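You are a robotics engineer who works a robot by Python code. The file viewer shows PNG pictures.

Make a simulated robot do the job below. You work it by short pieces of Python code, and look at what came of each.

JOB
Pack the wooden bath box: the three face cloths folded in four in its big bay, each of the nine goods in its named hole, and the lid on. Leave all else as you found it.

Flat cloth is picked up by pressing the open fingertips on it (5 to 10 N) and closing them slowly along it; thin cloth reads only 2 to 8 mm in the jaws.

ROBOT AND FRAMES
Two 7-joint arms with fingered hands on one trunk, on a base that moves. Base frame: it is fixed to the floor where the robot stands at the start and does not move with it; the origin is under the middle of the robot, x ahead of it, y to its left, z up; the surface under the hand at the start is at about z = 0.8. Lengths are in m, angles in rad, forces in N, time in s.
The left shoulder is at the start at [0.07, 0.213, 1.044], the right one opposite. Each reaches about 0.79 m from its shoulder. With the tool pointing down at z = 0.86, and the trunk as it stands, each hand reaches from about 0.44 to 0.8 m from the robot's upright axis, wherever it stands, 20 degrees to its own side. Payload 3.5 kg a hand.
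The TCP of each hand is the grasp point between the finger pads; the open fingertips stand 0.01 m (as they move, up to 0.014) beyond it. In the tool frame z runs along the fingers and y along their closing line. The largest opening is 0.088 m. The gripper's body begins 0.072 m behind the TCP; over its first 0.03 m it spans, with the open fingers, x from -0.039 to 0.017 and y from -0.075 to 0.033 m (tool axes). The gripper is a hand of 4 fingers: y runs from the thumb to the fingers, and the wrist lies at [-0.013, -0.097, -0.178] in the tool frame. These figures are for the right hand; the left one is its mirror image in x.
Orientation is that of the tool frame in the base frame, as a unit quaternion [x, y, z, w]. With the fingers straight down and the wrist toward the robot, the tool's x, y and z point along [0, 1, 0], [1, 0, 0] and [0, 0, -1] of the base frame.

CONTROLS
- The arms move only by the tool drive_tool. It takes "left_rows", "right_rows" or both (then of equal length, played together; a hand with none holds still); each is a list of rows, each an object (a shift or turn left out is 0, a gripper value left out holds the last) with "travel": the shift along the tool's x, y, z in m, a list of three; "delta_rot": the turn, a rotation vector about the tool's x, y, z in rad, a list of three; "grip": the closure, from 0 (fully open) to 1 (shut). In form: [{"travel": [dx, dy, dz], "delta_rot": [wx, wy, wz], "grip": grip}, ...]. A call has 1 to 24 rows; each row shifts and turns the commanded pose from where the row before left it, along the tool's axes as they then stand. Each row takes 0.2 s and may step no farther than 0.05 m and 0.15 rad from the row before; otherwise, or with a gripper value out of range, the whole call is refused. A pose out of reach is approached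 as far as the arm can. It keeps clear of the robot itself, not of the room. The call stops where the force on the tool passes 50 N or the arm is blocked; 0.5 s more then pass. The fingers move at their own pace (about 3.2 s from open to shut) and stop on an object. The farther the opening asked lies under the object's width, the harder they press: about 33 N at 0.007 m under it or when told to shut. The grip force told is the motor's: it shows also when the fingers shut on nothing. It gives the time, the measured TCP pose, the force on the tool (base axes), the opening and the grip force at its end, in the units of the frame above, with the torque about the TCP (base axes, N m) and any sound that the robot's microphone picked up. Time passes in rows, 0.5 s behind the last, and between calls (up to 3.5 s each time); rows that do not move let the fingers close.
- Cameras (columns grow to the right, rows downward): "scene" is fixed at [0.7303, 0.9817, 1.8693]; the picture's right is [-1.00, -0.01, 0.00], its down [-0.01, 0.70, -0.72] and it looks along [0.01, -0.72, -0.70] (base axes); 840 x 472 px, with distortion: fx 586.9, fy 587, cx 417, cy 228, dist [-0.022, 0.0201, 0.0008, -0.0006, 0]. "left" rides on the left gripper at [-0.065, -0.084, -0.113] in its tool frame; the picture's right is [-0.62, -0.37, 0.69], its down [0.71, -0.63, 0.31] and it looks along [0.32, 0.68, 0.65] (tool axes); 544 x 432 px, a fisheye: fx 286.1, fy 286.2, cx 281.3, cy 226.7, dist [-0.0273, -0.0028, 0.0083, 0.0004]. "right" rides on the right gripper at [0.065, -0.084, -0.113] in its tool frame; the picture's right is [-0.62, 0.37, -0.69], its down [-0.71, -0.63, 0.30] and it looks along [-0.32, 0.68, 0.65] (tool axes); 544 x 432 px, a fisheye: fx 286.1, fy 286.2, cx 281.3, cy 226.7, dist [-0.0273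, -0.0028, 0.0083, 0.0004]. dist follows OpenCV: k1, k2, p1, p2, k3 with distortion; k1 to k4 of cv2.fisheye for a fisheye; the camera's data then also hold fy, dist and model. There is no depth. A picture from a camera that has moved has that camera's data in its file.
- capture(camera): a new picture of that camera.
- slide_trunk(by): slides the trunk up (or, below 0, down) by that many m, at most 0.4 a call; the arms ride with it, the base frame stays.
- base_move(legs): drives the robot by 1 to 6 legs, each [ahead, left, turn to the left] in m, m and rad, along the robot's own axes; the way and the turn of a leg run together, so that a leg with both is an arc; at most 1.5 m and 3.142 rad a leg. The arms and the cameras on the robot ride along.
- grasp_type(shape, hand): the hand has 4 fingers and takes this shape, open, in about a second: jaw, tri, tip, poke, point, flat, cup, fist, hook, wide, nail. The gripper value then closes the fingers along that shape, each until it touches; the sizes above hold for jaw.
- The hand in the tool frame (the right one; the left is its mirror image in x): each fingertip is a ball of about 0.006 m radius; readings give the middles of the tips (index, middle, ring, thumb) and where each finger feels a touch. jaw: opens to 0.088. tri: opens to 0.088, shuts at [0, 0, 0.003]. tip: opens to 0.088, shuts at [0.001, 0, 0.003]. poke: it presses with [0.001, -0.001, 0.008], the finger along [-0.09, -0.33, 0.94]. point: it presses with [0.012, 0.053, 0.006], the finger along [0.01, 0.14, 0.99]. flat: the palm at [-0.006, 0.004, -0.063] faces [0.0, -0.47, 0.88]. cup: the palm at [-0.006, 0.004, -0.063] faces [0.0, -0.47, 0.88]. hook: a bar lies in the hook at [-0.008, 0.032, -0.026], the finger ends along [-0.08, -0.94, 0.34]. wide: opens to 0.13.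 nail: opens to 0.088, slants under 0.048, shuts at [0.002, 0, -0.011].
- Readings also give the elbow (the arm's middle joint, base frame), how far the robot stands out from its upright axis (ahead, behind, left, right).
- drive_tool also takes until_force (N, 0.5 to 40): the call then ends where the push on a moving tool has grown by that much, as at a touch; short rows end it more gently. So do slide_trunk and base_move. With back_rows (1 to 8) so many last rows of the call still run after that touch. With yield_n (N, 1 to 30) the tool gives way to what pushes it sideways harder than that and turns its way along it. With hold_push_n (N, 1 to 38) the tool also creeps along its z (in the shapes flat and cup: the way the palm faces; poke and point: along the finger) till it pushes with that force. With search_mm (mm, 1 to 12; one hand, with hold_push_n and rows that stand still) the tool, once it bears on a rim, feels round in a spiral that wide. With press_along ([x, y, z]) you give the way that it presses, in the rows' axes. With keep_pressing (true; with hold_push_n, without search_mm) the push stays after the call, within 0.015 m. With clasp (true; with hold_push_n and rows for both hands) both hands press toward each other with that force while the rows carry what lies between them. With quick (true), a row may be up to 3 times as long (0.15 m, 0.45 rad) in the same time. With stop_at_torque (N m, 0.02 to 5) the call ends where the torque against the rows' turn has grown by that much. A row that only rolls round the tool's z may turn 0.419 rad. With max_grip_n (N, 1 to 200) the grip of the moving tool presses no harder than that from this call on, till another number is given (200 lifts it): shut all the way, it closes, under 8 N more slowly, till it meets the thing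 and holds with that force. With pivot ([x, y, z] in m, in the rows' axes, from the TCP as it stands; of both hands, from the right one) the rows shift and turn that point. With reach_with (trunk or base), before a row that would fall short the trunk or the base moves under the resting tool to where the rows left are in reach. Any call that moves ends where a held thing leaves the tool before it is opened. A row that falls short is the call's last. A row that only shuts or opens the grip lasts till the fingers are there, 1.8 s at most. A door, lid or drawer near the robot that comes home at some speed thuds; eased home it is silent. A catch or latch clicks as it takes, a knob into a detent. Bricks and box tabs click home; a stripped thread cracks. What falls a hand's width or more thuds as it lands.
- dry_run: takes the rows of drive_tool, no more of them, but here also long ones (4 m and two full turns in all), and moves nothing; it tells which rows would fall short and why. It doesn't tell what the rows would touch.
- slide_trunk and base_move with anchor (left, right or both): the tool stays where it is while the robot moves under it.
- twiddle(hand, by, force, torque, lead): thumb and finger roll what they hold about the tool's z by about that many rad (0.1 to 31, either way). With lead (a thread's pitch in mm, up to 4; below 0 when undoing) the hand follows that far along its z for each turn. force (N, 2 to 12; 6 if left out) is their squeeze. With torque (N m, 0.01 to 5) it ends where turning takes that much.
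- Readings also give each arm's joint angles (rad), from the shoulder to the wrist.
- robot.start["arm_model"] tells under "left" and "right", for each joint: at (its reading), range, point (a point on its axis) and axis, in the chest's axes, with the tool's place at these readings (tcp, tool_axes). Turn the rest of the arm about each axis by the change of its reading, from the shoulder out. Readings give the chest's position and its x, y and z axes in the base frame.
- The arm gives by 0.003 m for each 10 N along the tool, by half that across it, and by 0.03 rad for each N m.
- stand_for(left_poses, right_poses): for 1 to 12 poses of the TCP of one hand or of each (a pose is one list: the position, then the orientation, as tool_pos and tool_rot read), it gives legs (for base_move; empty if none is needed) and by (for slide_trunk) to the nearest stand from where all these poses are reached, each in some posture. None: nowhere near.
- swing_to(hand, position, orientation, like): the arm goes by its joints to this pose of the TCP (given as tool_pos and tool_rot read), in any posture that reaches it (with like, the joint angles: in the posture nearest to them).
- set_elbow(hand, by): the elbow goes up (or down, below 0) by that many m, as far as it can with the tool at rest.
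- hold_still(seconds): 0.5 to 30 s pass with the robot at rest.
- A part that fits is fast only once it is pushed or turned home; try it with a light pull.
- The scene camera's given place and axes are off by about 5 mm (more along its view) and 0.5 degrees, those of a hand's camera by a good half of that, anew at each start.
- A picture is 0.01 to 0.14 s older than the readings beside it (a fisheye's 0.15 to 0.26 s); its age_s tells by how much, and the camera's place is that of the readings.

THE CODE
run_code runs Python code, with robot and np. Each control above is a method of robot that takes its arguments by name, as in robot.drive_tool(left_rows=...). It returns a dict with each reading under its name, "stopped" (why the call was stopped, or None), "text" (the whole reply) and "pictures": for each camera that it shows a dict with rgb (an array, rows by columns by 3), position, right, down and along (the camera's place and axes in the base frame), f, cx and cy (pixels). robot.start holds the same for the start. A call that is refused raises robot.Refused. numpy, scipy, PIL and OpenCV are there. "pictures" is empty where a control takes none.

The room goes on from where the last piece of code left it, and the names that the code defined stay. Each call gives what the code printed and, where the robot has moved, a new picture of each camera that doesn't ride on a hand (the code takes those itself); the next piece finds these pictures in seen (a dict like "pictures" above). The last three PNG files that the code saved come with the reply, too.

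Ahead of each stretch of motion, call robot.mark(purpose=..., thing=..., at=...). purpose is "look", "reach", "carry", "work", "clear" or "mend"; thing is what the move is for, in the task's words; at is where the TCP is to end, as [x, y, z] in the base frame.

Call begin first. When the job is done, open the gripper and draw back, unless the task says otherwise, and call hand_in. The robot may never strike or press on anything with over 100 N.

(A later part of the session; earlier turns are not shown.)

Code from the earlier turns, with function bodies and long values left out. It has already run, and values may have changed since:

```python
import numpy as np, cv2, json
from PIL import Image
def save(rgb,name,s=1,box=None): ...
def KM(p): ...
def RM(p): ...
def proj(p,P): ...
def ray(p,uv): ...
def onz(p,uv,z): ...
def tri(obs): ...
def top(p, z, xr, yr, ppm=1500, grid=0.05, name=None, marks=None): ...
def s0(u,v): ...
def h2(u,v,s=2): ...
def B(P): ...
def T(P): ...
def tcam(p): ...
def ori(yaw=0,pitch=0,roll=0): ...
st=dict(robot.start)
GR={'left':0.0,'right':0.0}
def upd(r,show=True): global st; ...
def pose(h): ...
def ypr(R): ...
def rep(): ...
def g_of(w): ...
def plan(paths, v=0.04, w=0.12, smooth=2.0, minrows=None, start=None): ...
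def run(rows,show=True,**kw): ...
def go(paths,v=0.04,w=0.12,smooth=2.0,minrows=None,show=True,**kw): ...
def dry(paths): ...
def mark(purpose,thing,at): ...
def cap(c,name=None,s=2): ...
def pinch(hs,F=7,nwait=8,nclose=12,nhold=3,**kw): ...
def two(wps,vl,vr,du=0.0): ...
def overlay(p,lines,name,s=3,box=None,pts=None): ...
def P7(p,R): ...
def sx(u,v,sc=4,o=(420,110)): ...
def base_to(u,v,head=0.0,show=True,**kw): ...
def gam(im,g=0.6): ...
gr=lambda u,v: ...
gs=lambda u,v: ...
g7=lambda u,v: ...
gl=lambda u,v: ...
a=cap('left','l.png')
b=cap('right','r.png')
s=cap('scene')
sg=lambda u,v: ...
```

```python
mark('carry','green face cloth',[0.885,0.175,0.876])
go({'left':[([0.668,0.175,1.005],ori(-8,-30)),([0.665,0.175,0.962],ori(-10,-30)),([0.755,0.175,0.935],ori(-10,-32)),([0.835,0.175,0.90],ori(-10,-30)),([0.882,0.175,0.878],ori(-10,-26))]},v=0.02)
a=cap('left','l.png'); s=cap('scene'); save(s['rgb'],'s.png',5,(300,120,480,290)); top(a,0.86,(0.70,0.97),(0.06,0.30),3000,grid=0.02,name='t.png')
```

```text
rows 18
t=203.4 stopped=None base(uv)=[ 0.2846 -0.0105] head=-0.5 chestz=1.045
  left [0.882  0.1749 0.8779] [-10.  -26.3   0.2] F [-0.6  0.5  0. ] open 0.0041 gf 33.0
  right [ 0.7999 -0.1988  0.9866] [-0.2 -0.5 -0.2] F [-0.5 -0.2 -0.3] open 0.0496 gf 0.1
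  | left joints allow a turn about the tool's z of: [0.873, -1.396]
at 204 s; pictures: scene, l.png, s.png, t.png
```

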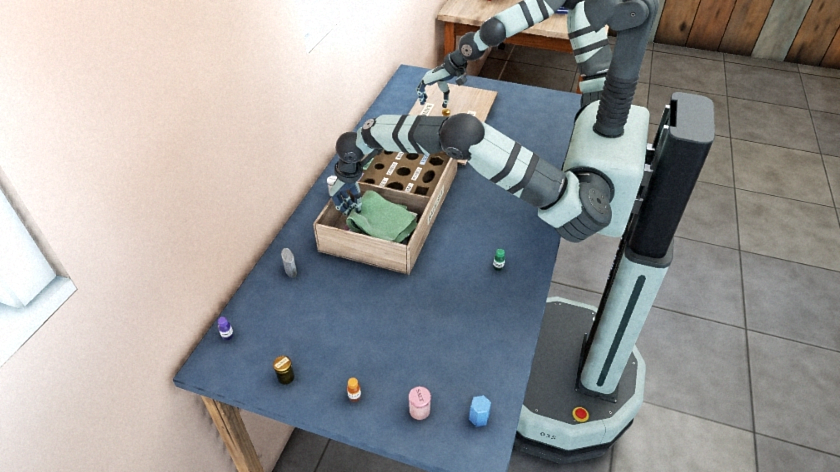

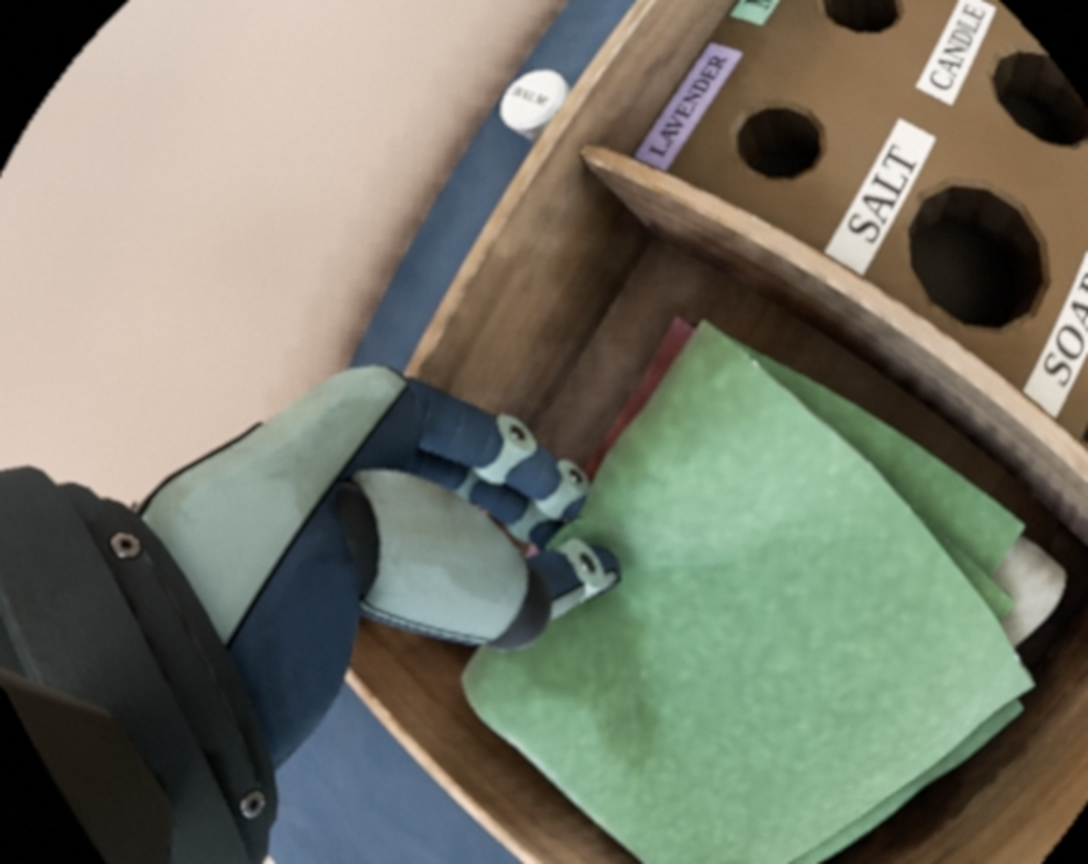

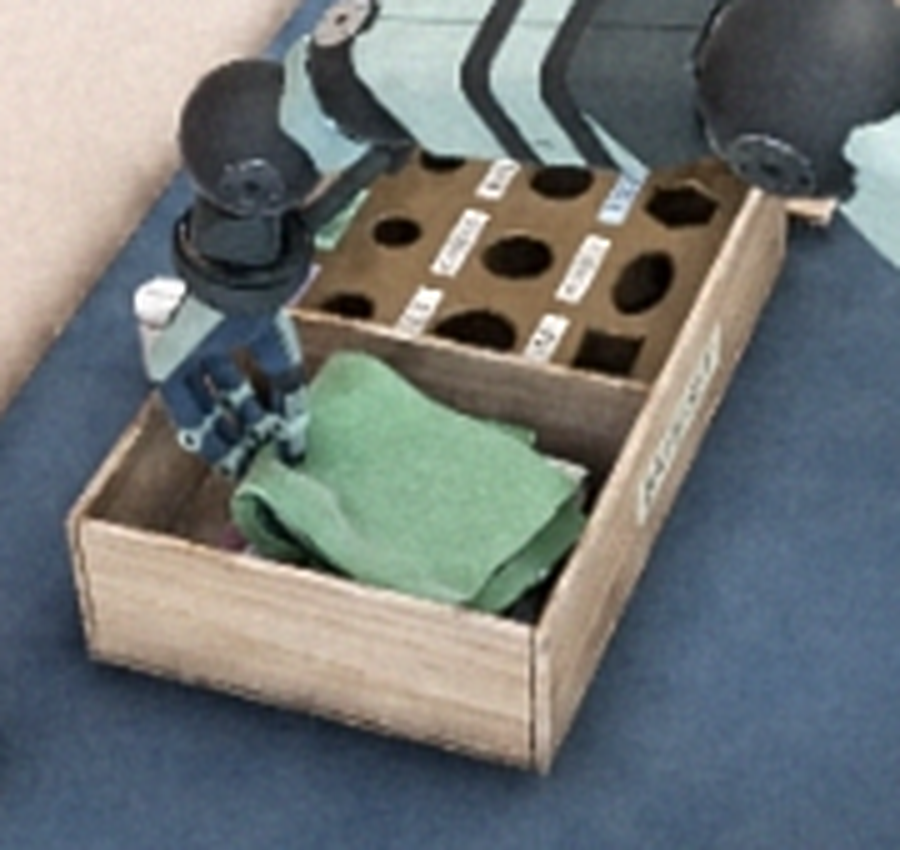

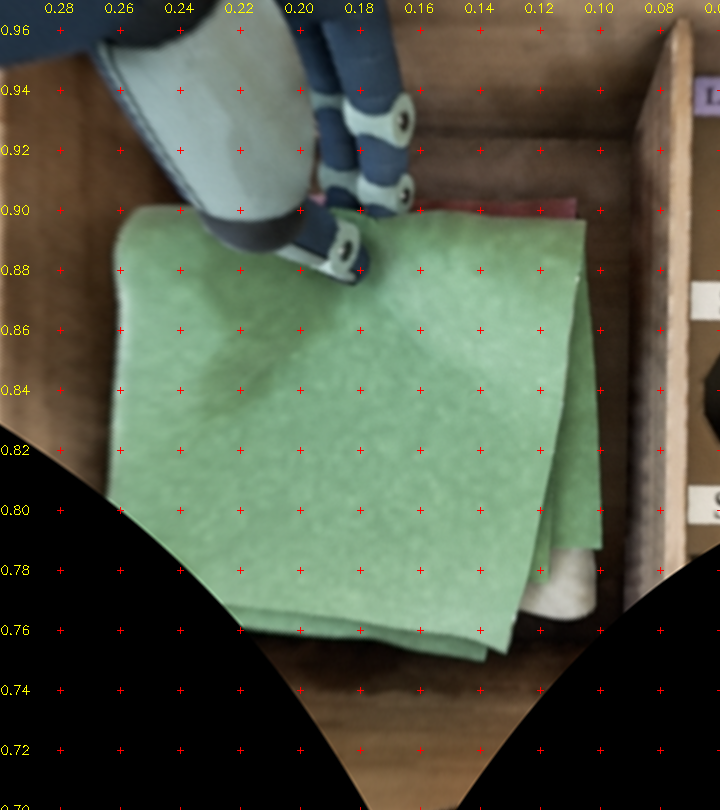

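```python
G1=a
mark('clear','green face cloth',[0.885,0.175,0.93])
g=g_of(0.034)
go({'left':[([0.892,0.175,0.874],ori(-8,-20),g),([0.897,0.175,0.905],ori(-5,-15),g),([0.87,0.185,0.94],ori(0,-10),g)]},v=0.03,minrows=[7,2,2],smooth=1.5)
a=cap('left','l.png'); s=cap('scene'); save(s['rgb'],'s.png',8,(320,175,440,265)); top(a,0.85,(0.70,0.97),(0.06,0.30),3000,grid=0.02,name='t.png')
```

```text
rows 13
t=206.6 stopped=None base(uv)=[ 0.2846 -0.0105] head=-0.5 chestz=1.045
  left [0.8698 0.1853 0.9393] [ 0.  -9.7 -0.1] F [ 0.   0.2 -0.1] open 0.0348 gf 0.0
  right [ 0.8001 -0.1986  0.9866] [-0.3 -0.4 -0.3] F [-0.2  0.  -0.2] open 0.0496 gf 0.0
  | left joints allow a turn about the tool's z of: [1.571, -1.222]
at 207 s; pictures: scene, l.png, s.png, t.png
```

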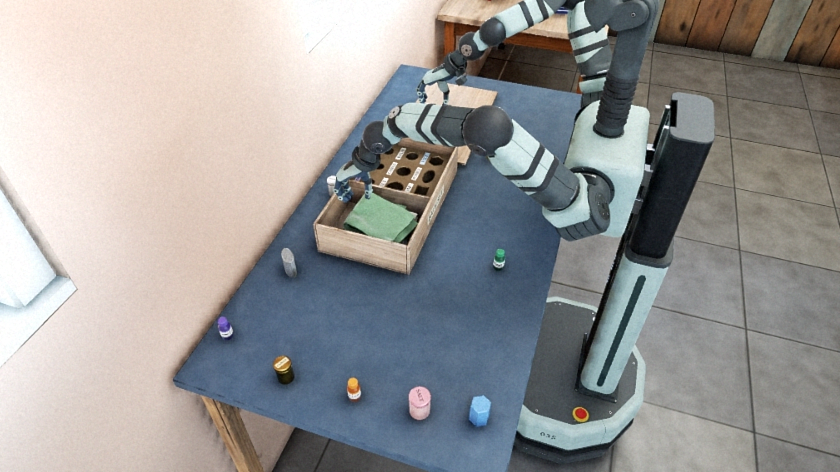

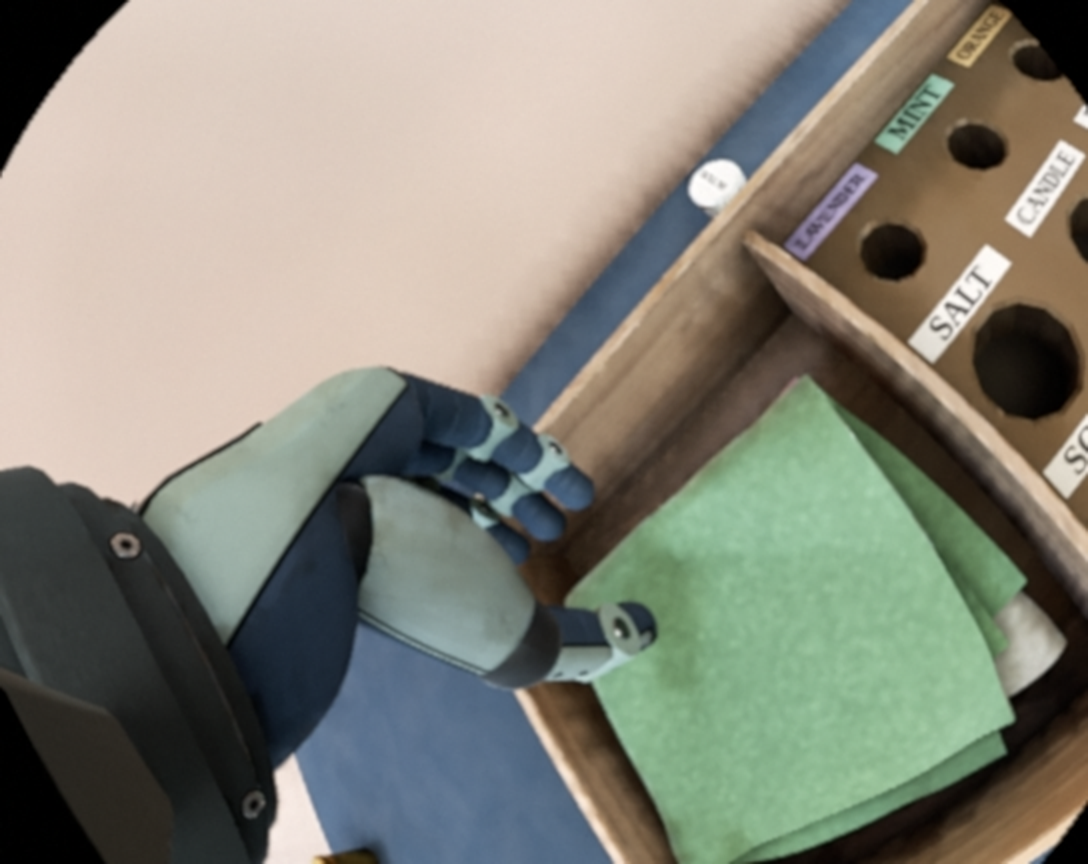

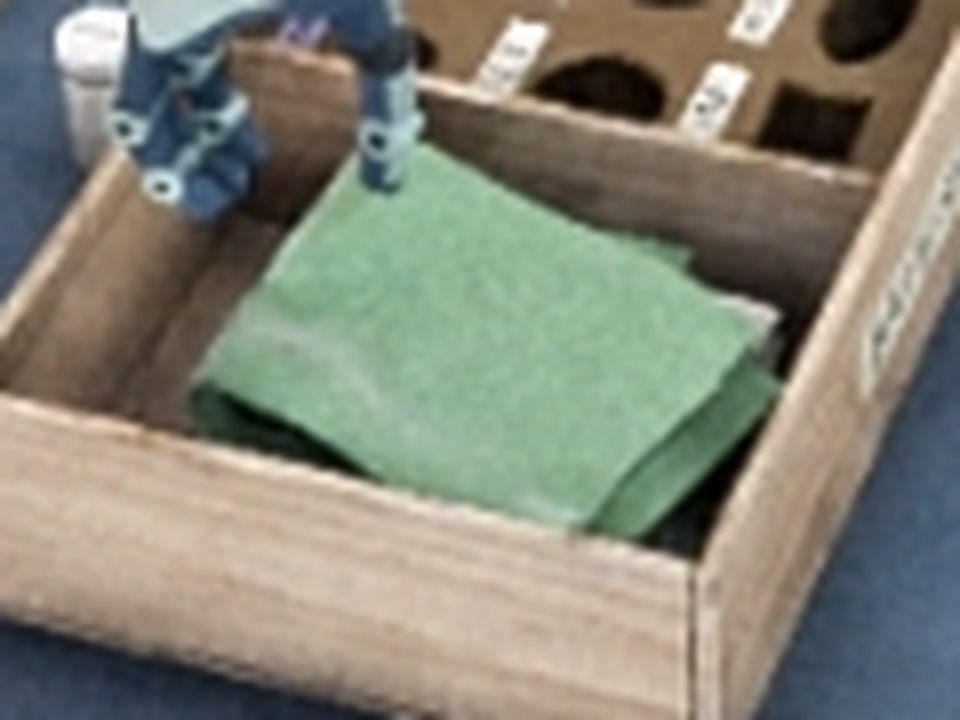

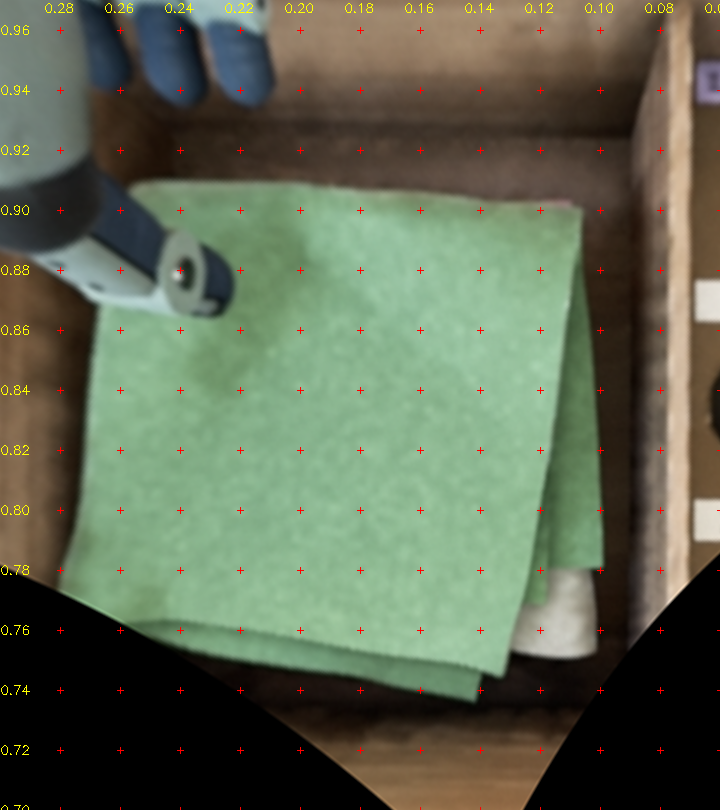

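```python
G2=a
ls=[];pts=[]
for uv in [(812,385),(845,425),(890,490),(940,570),(1015,720),(1027,582),(1005,755)]:
    q=h2(*uv); ls.append(([onz(a,q,z) for z in [0.83,0.89]],(255,0,0))); pts+=[onz(a,q,z) for z in [0.83,0.85,0.87,0.89]]
    print(uv,[onz(a,q,z)[:2] for z in [0.83,0.85,0.87]])
overlay(s,ls,'s.png',12,(335,180,425,250),pts=pts)
```

```text
(812, 385) [array([0.9034, 0.1066]), array([0.8951, 0.1078]), array([0.8869, 0.109 ])]
(845, 425) [array([0.8798, 0.1093]), array([0.8735, 0.1102]), array([0.8672, 0.1112])]
(890, 490) [array([0.8463, 0.1148]), array([0.8429, 0.1153]), array([0.8394, 0.1158])]
(940, 570) [array([0.808, 0.121]), array([0.8078, 0.121 ]), array([0.8077, 0.121 ])]
(1015, 720) [array([0.7388, 0.1337]), array([0.7445, 0.1326]), array([0.7502, 0.1315])]
(1027, 582) [array([0.7782, 0.0976]), array([0.7805, 0.0996]), array([0.7829, 0.1016])]
(1005, 755) [array([0.7295, 0.1447]), array([0.736 , 0.1427]), array([0.7424, 0.1407])]
at 207 s; pictures: s.png
```

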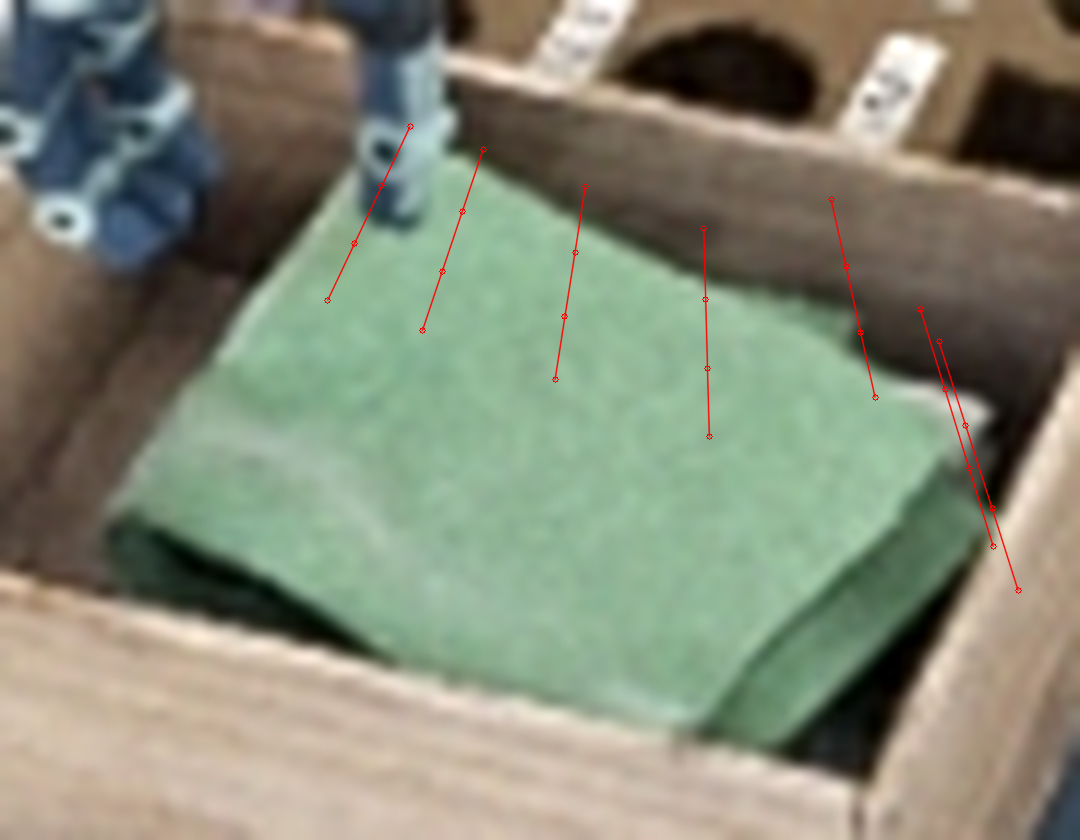

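```python
mark('mend','green face cloth',[0.868,0.132,0.886])
go({'left':[([0.835,0.135,0.91],ori(0,-12)),([0.835,0.135,0.887],ori(0,-12)),(None,None)]},v=[0.03,0.012,0.01],minrows=[1,1,2],smooth=1.5)
a=cap('left'); i1=top(a,0.86,(0.70,0.97),(0.06,0.30),2500,grid=0.02)
go({'left':[([0.867,0.131,0.885],ori(10,-12)),(None,None)]},v=0.006,minrows=[1,2],smooth=1)
a=cap('left','l.png'); i2=top(a,0.86,(0.70,0.97),(0.06,0.30),2500,grid=0.02); Image.fromarray(np.hstack([i1,i2])).save('t.png')
s=cap('scene'); save(s['rgb'],'s.png',8,(320,175,440,265))
```

```text
rows 8
t=208.3 stopped=None base(uv)=[ 0.2846 -0.0105] head=-0.5 chestz=1.045
  left [0.8351 0.135  0.8869] [  0.1 -12.    0.1] F [-0.1  0.5  0.1] open 0.0348 gf 0.1
  right [ 0.7998 -0.1987  0.9866] [-0.2 -0.4 -0.3] F [-0.3  0.1 -0.2] open 0.0496 gf 0.1
  | left_mean force: [0.11, 0.44, 0.12] | right_mean force: [-0.33, 0.11, -0.31] | left joints allow a turn about the tool's z of: [1.92, -1.222]
rows 9
t=210.2 stopped=None base(uv)=[ 0.2846 -0.0105] head=-0.5 chestz=1.045
  left [0.8674 0.1305 0.8855] [  9.8 -12.   -0.1] F [0.  0.3 0. ] open 0.0348 gf 0.1
  right [ 0.7999 -0.1988  0.9867] [-0.2 -0.5 -0.2] F [-0.4 -0.  -0.4] open 0.0496 gf 0.1
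  | left_mean force: [0.01, 0.43, 0.0] | right_mean force: [-0.36, 0.08, -0.36] | left joints allow a turn about the tool's z of: [1.745, -0.873]
at 210 s; pictures: scene, l.png, t.png, s.png
```

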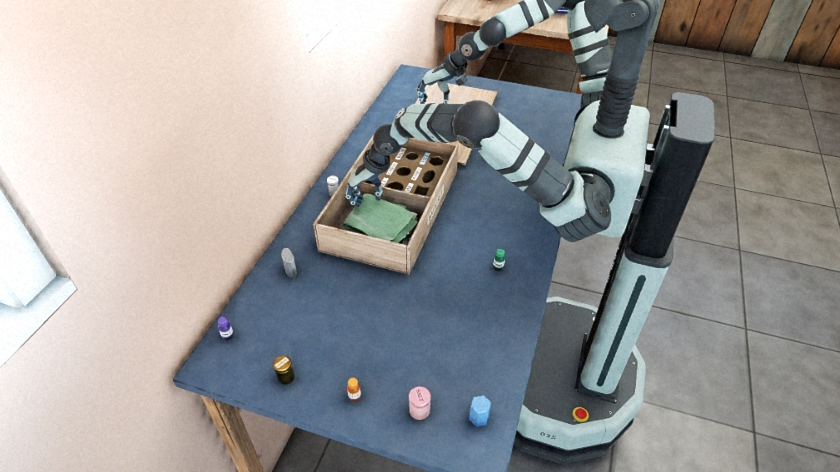

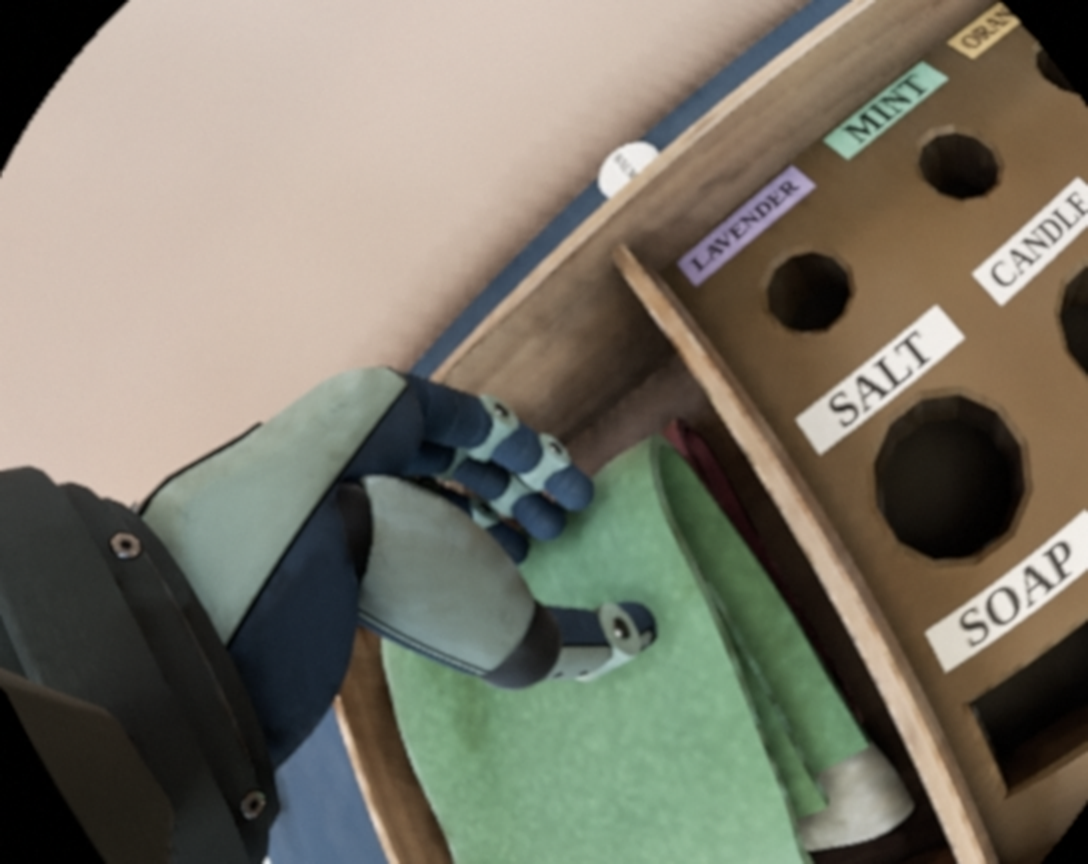

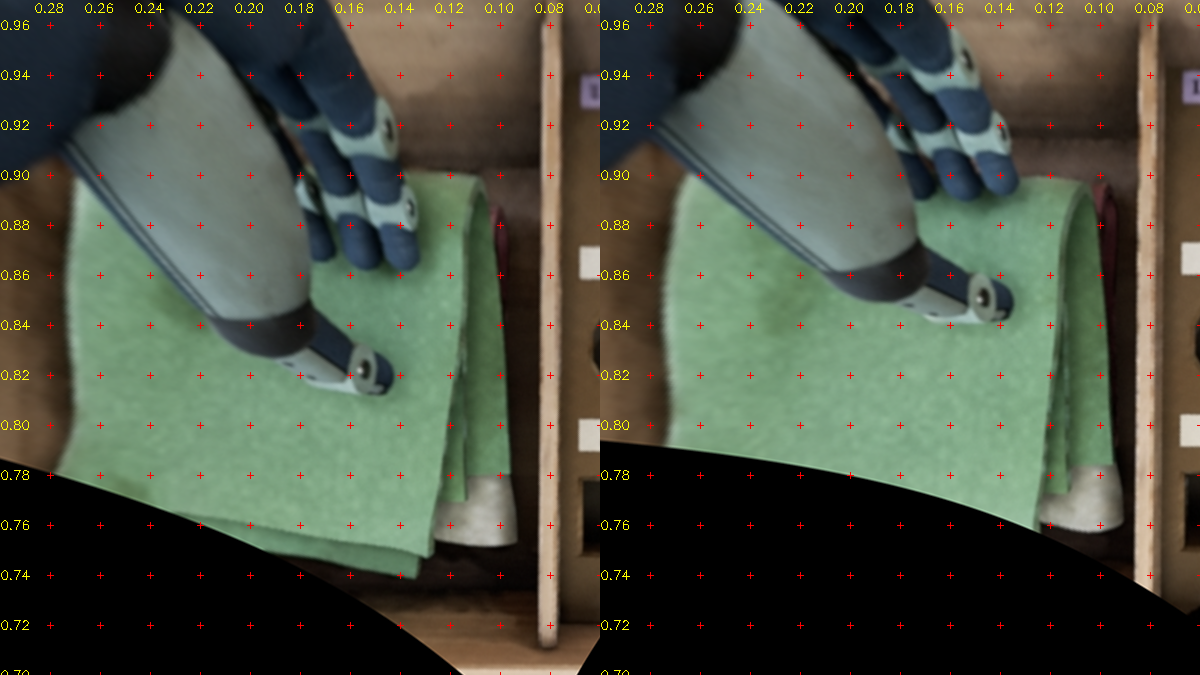

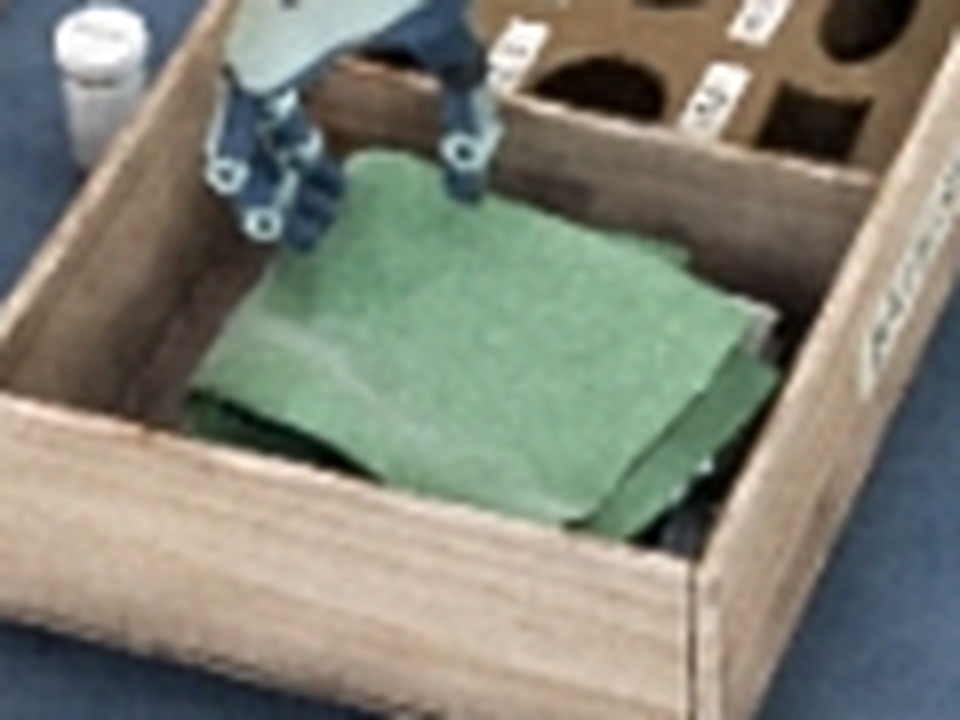

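```python
mark('mend','green face cloth',[0.832,0.135,0.878])
go({'left':[([0.86,0.133,0.90],ori(7,-12)),([0.832,0.135,0.90],ori(0,-12)),([0.832,0.135,0.878],ori(0,-12)),(None,None),(None,None)]},v=[0.02,0.02,0.012,0.01,0.01],minrows=[1,1,1,2,1],smooth=1.2)
a=cap('left','l.png'); i1=top(a,0.86,(0.70,0.97),(0.06,0.30),2500,grid=0.02,name='t.png')
s=cap('scene'); save(s['rgb'],'s.png',8,(320,175,440,265))
```

```text
rows 9
t=212.1 stopped=None base(uv)=[ 0.2846 -0.0105] head=-0.5 chestz=1.045
  left [0.8319 0.1352 0.8778] [  0.1 -12.1  -0. ] F [0.2 0.4 0.5] open 0.0348 gf 0.1
  right [ 0.8    -0.1987  0.9866] [-0.2 -0.5 -0.2] F [-0.3 -0.2 -0.3] open 0.0496 gf 0.0
  | left_mean force: [0.23, 0.17, 0.42] | right_mean force: [-0.32, 0.11, -0.41] | left joints allow a turn about the tool's z of: [2.269, -1.222]
at 212 s; pictures: scene, l.png, t.png, s.png
```

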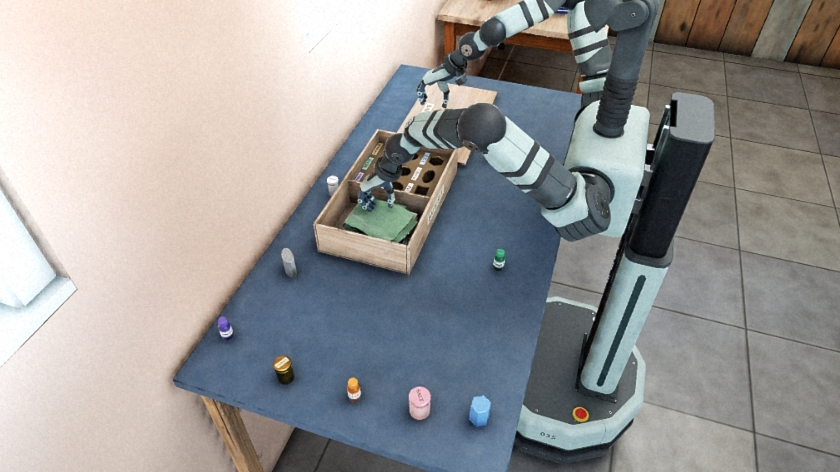

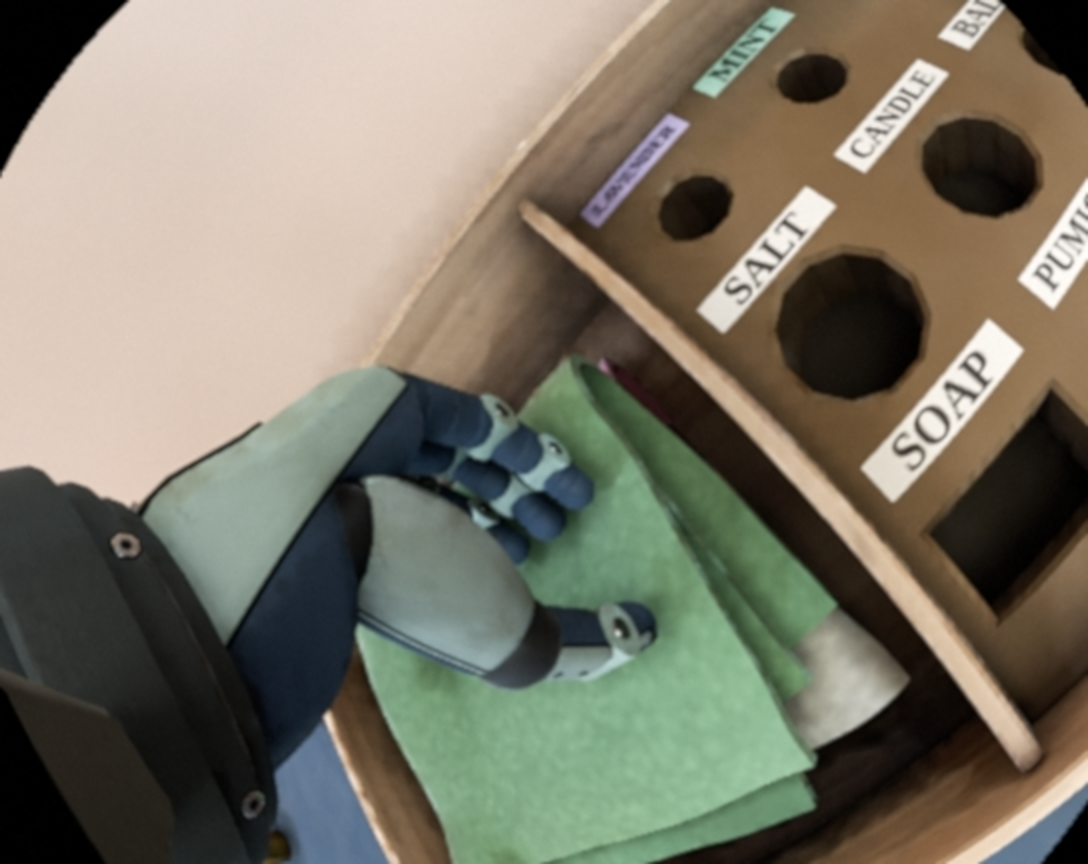

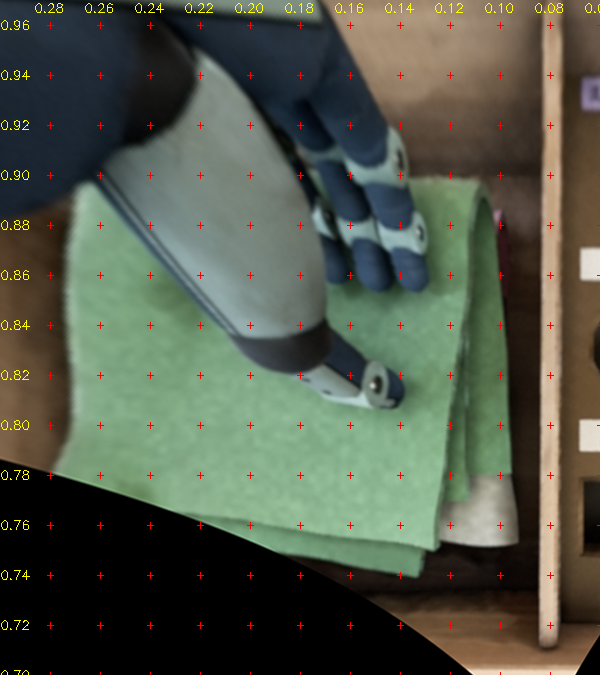

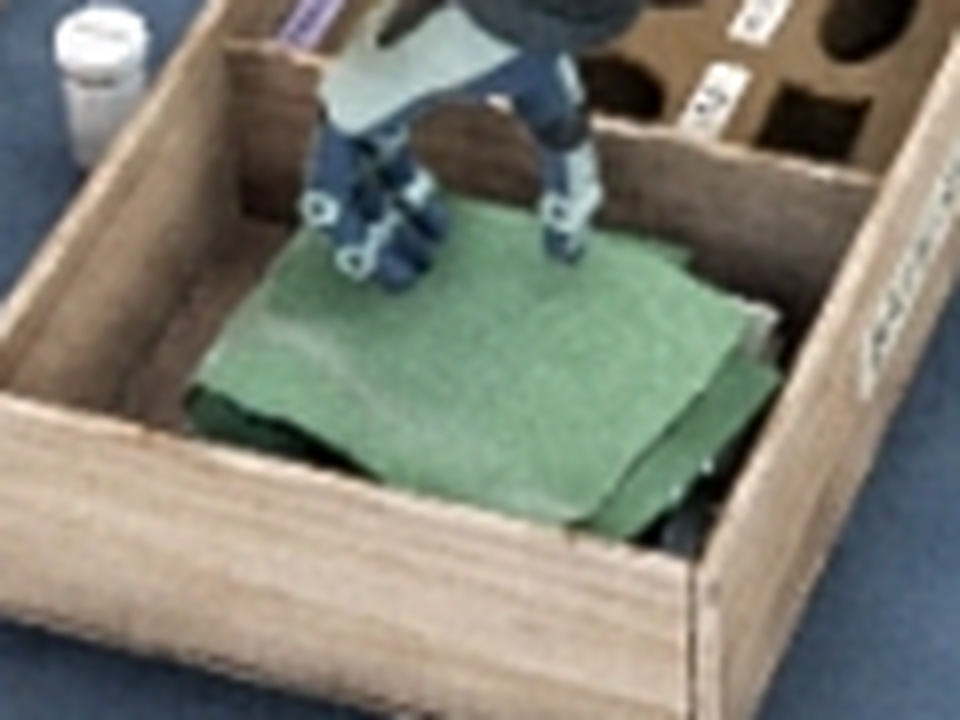

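```python
mark('mend','green face cloth',[0.865,0.131,0.877])
go({'left':[([0.848,0.133,0.877],ori(5,-12)),(None,None)]},v=0.005,minrows=[1,2],smooth=1)
a=cap('left'); i2=top(a,0.86,(0.70,0.97),(0.06,0.30),2500,grid=0.02); Image.fromarray(np.hstack([i1,i2])).save('t.png')
s=cap('scene'); save(s['rgb'],'s.png',8,(320,175,440,265))
```

```text
rows 7
t=213.6 stopped=None base(uv)=[ 0.2846 -0.0105] head=-0.5 chestz=1.045
  left [0.8471 0.1329 0.8775] [  5.5 -12.    0.2] F [-0.5  0.5  0.4] open 0.0344 gf 0.0
  right [ 0.7998 -0.1988  0.9867] [-0.2 -0.5 -0.2] F [-0.3  0.  -0.4] open 0.0496 gf 0.1
  | left_mean force: [-0.29, 0.58, 0.42] | right_mean force: [-0.32, 0.1, -0.36] | left joints allow a turn about the tool's z of: [1.92, -1.047]
at 214 s; pictures: scene, t.png, s.png
```

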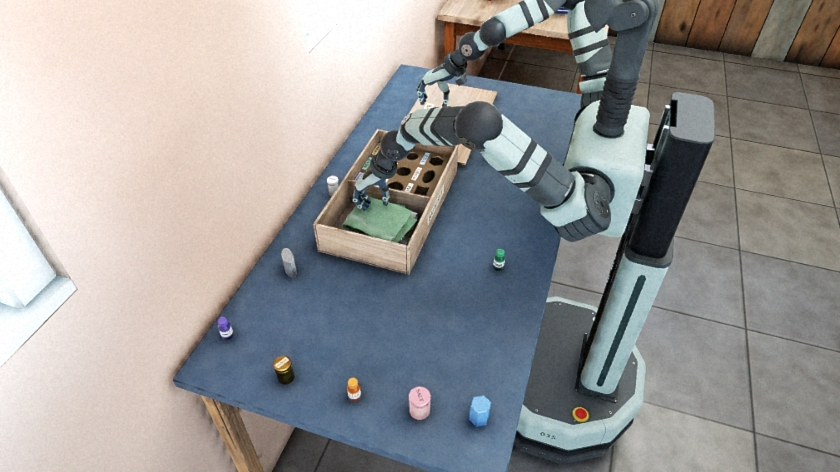

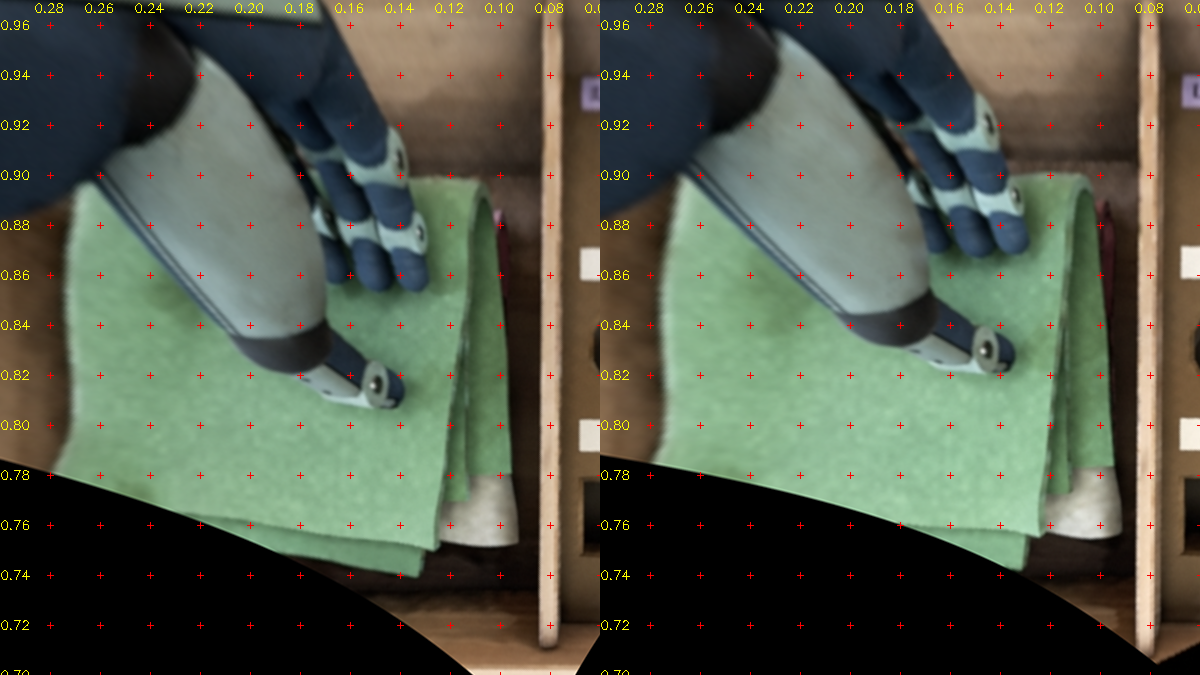

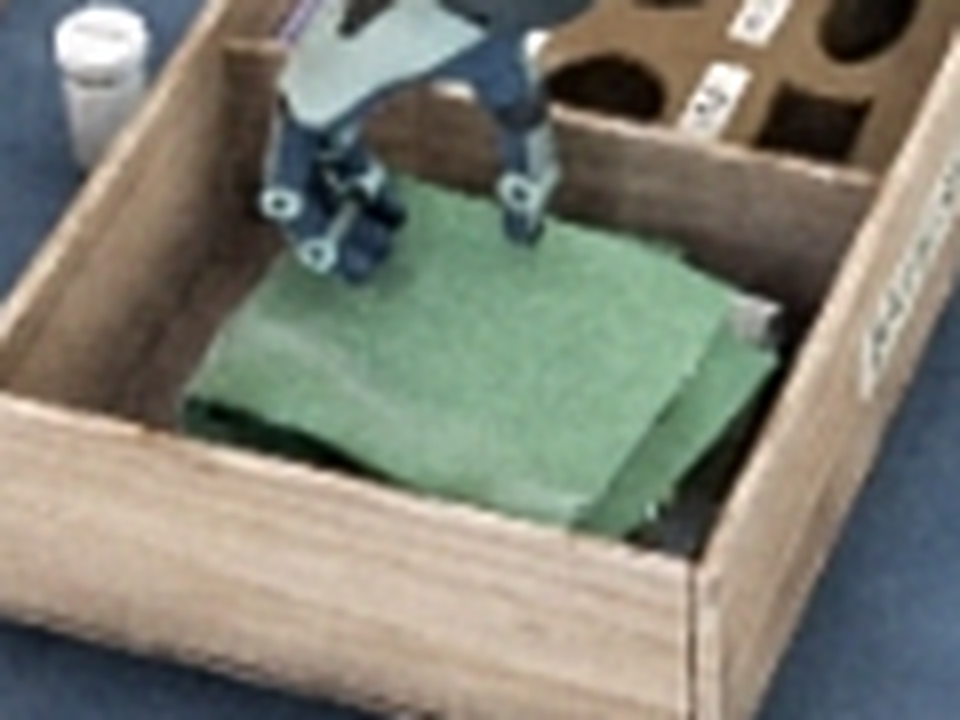

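```python
mark('mend','green face cloth',[0.821,0.148,0.872])
g=g_of(0.053)
go({'left':[([0.847,0.138,0.90],ori(2,-3),g_of(0.045)),([0.847,0.148,0.895],ori(0,9),g),([0.847,0.148,0.871],ori(0,9),g),(None,None),(None,None)]},v=[0.02,0.02,0.012,0.01,0.01],minrows=[1,2,1,2,1],smooth=1.2)
a=cap('left','l0.png')
go({'left':[([0.822,0.148,0.871],ori(0,9),1.0),(None,None),(None,None)]},v=0.01,minrows=[13,2,1],smooth=0)
print(st['left_fingertips'])
a=cap('left','l.png')
s=cap('scene'); save(s['rgb'],'s.png',8,(320,175,440,265))
```

```text
rows 10
t=216.0 stopped=None base(uv)=[ 0.2846 -0.0105] head=-0.5 chestz=1.045
  left [0.8475 0.1484 0.8708] [-0.3  8.9 -0.1] F [0.1 0.1 1. ] open 0.0518 gf 0.0
  right [ 0.7998 -0.1987  0.9867] [-0.2 -0.4 -0.3] F [-0.4 -0.1 -0.3] open 0.0496 gf 0.1
  | left_mean force: [0.05, -0.01, 0.97] | right_mean force: [-0.41, 0.08, -0.33] | left joints allow a turn about the tool's z of: [4.189, -1.92]
rows 16
t=219.7 stopped=None base(uv)=[ 0.2846 -0.0105] head=-0.5 chestz=1.045
  left [0.8229 0.1484 0.8707] [-0.2  8.9  0. ] F [-0.   0.4  0.4] open 0.0 gf 34.0
  right [ 0.7999 -0.1985  0.9867] [-0.2 -0.4 -0.3] F [-0.5 -0.1 -0.2] open 0.0496 gf 0.1
  | left_mean force: [0.2, 0.22, 0.65] | right_mean force: [-0.38, 0.08, -0.28] | left joints allow a turn about the tool's z of: [3.84, -2.094]
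[[-0.0061, 0.0018, 0.0025], [0.0093, -0.0017, 0.0035], [0.0231, -0.001, 0.0003], [0.0012, 0.006, 0.0007]]
at 220 s; pictures: scene, l0.png, l.png, s.png
```

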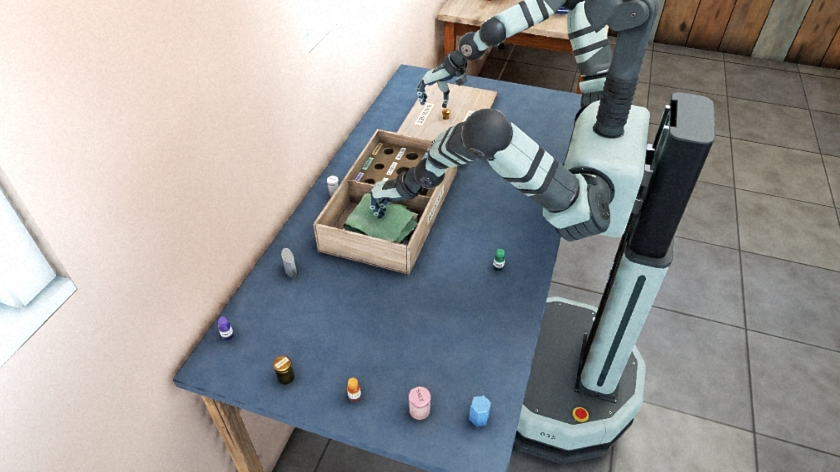

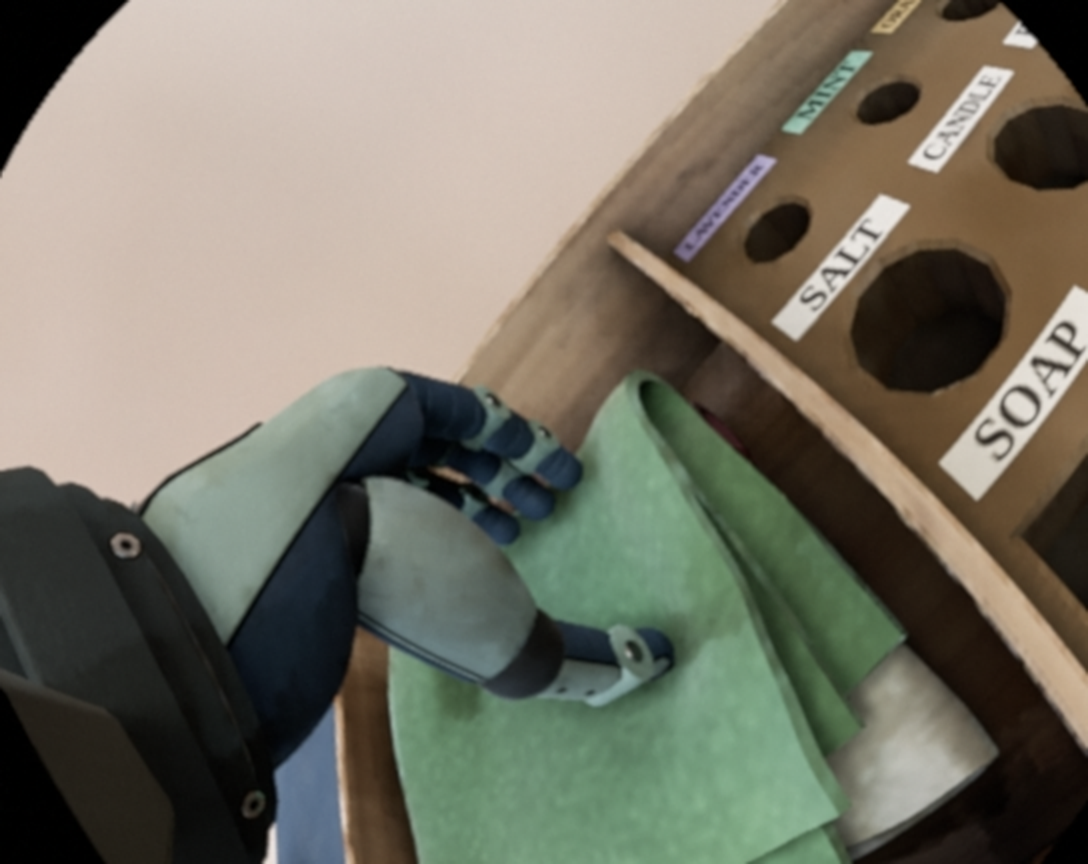

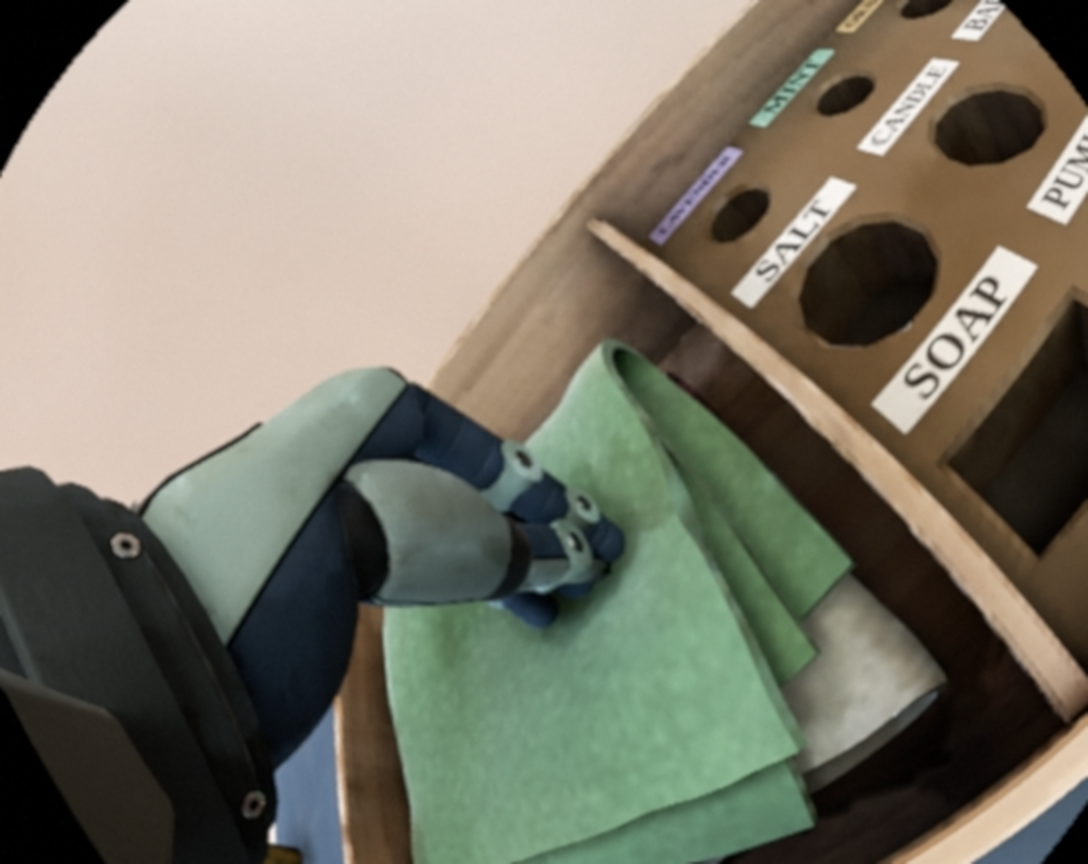

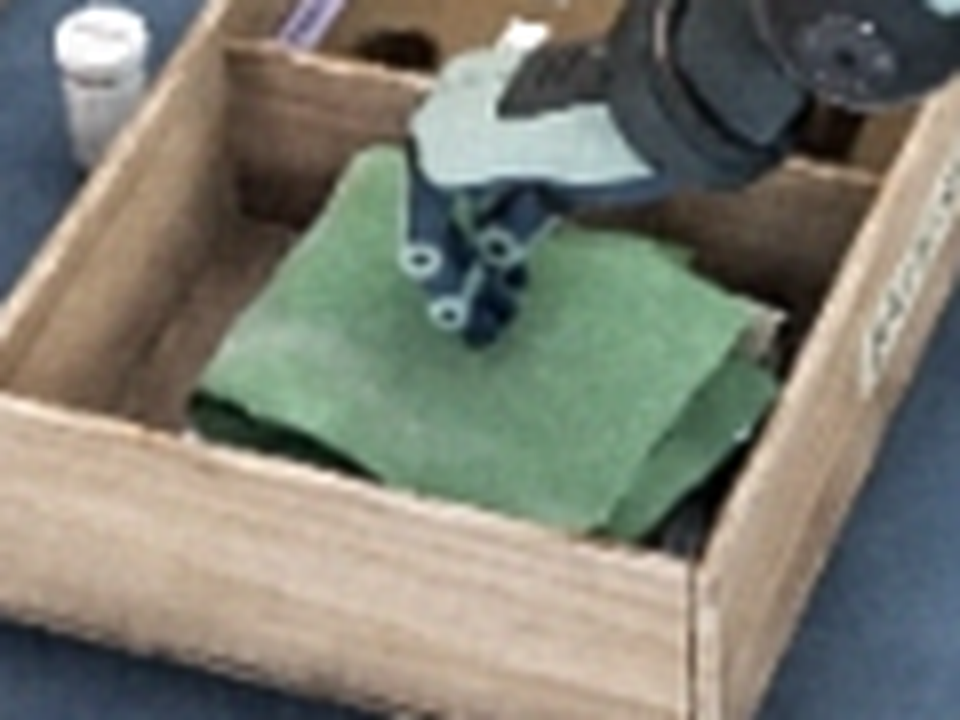

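```python
mark('mend','green face cloth',[0.779,0.137,0.895])
go({'left':[([0.815,0.148,0.925],ori(-25,3),0.65)]},v=0.025,w=0.12,smooth=1)
upd(robot.grasp_type(shape='tip',hand='left'),False); GR['left']=0.0
g=g_of(0.032)
go({'left':[([0.782,0.14,0.915],ori(-85,-8),g),([0.781,0.139,0.892],ori(-90,-8),g)]},v=[0.03,0.015],w=0.12,minrows=[10,2])
print(st['left_fingertips'])
a=cap('left','l.png'); top(a,0.855,(0.71,0.90),(0.07,0.22),4500,grid=0.01,name='t.png')
s=cap('scene'); save(s['rgb'],'s.png',8,(320,175,440,265))
```

```text
rows 5
t=221.5 stopped=None base(uv)=[ 0.2846 -0.0105] head=-0.5 chestz=1.045
  left [0.8149 0.1483 0.925 ] [-25.1   3.2  -0. ] F [-0.3  0.5  0. ] open 0.0141 gf 0.1
  right [ 0.8    -0.1985  0.9866] [-0.3 -0.4 -0.3] F [-0.3 -0.1 -0.3] open 0.0496 gf 0.1
  | left joints allow a turn about the tool's z of: [3.665, -2.094]
rows 14
t=225.8 stopped=None base(uv)=[ 0.2846 -0.0105] head=-0.5 chestz=1.045
  left [0.7812 0.1387 0.893 ] [-89.9  -7.9  -0.1] F [0.1 0.3 0.2] open 0.03 gf 0.0
  right [ 0.7998 -0.1986  0.9867] [-0.3 -0.4 -0.3] F [-0.4 -0.1 -0.3] open 0.0496 gf 0.0
  | left joints allow a turn about the tool's z of: [2.269, -2.793]
[[0.0, 0.0222, 0.0043], [0.0077, -0.0039, -0.0399], [0.0216, -0.0065, -0.0468], [-0.0005, -0.0222, 0.0015]]
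at 226 s; pictures: scene, l.png, t.png, s.png
```

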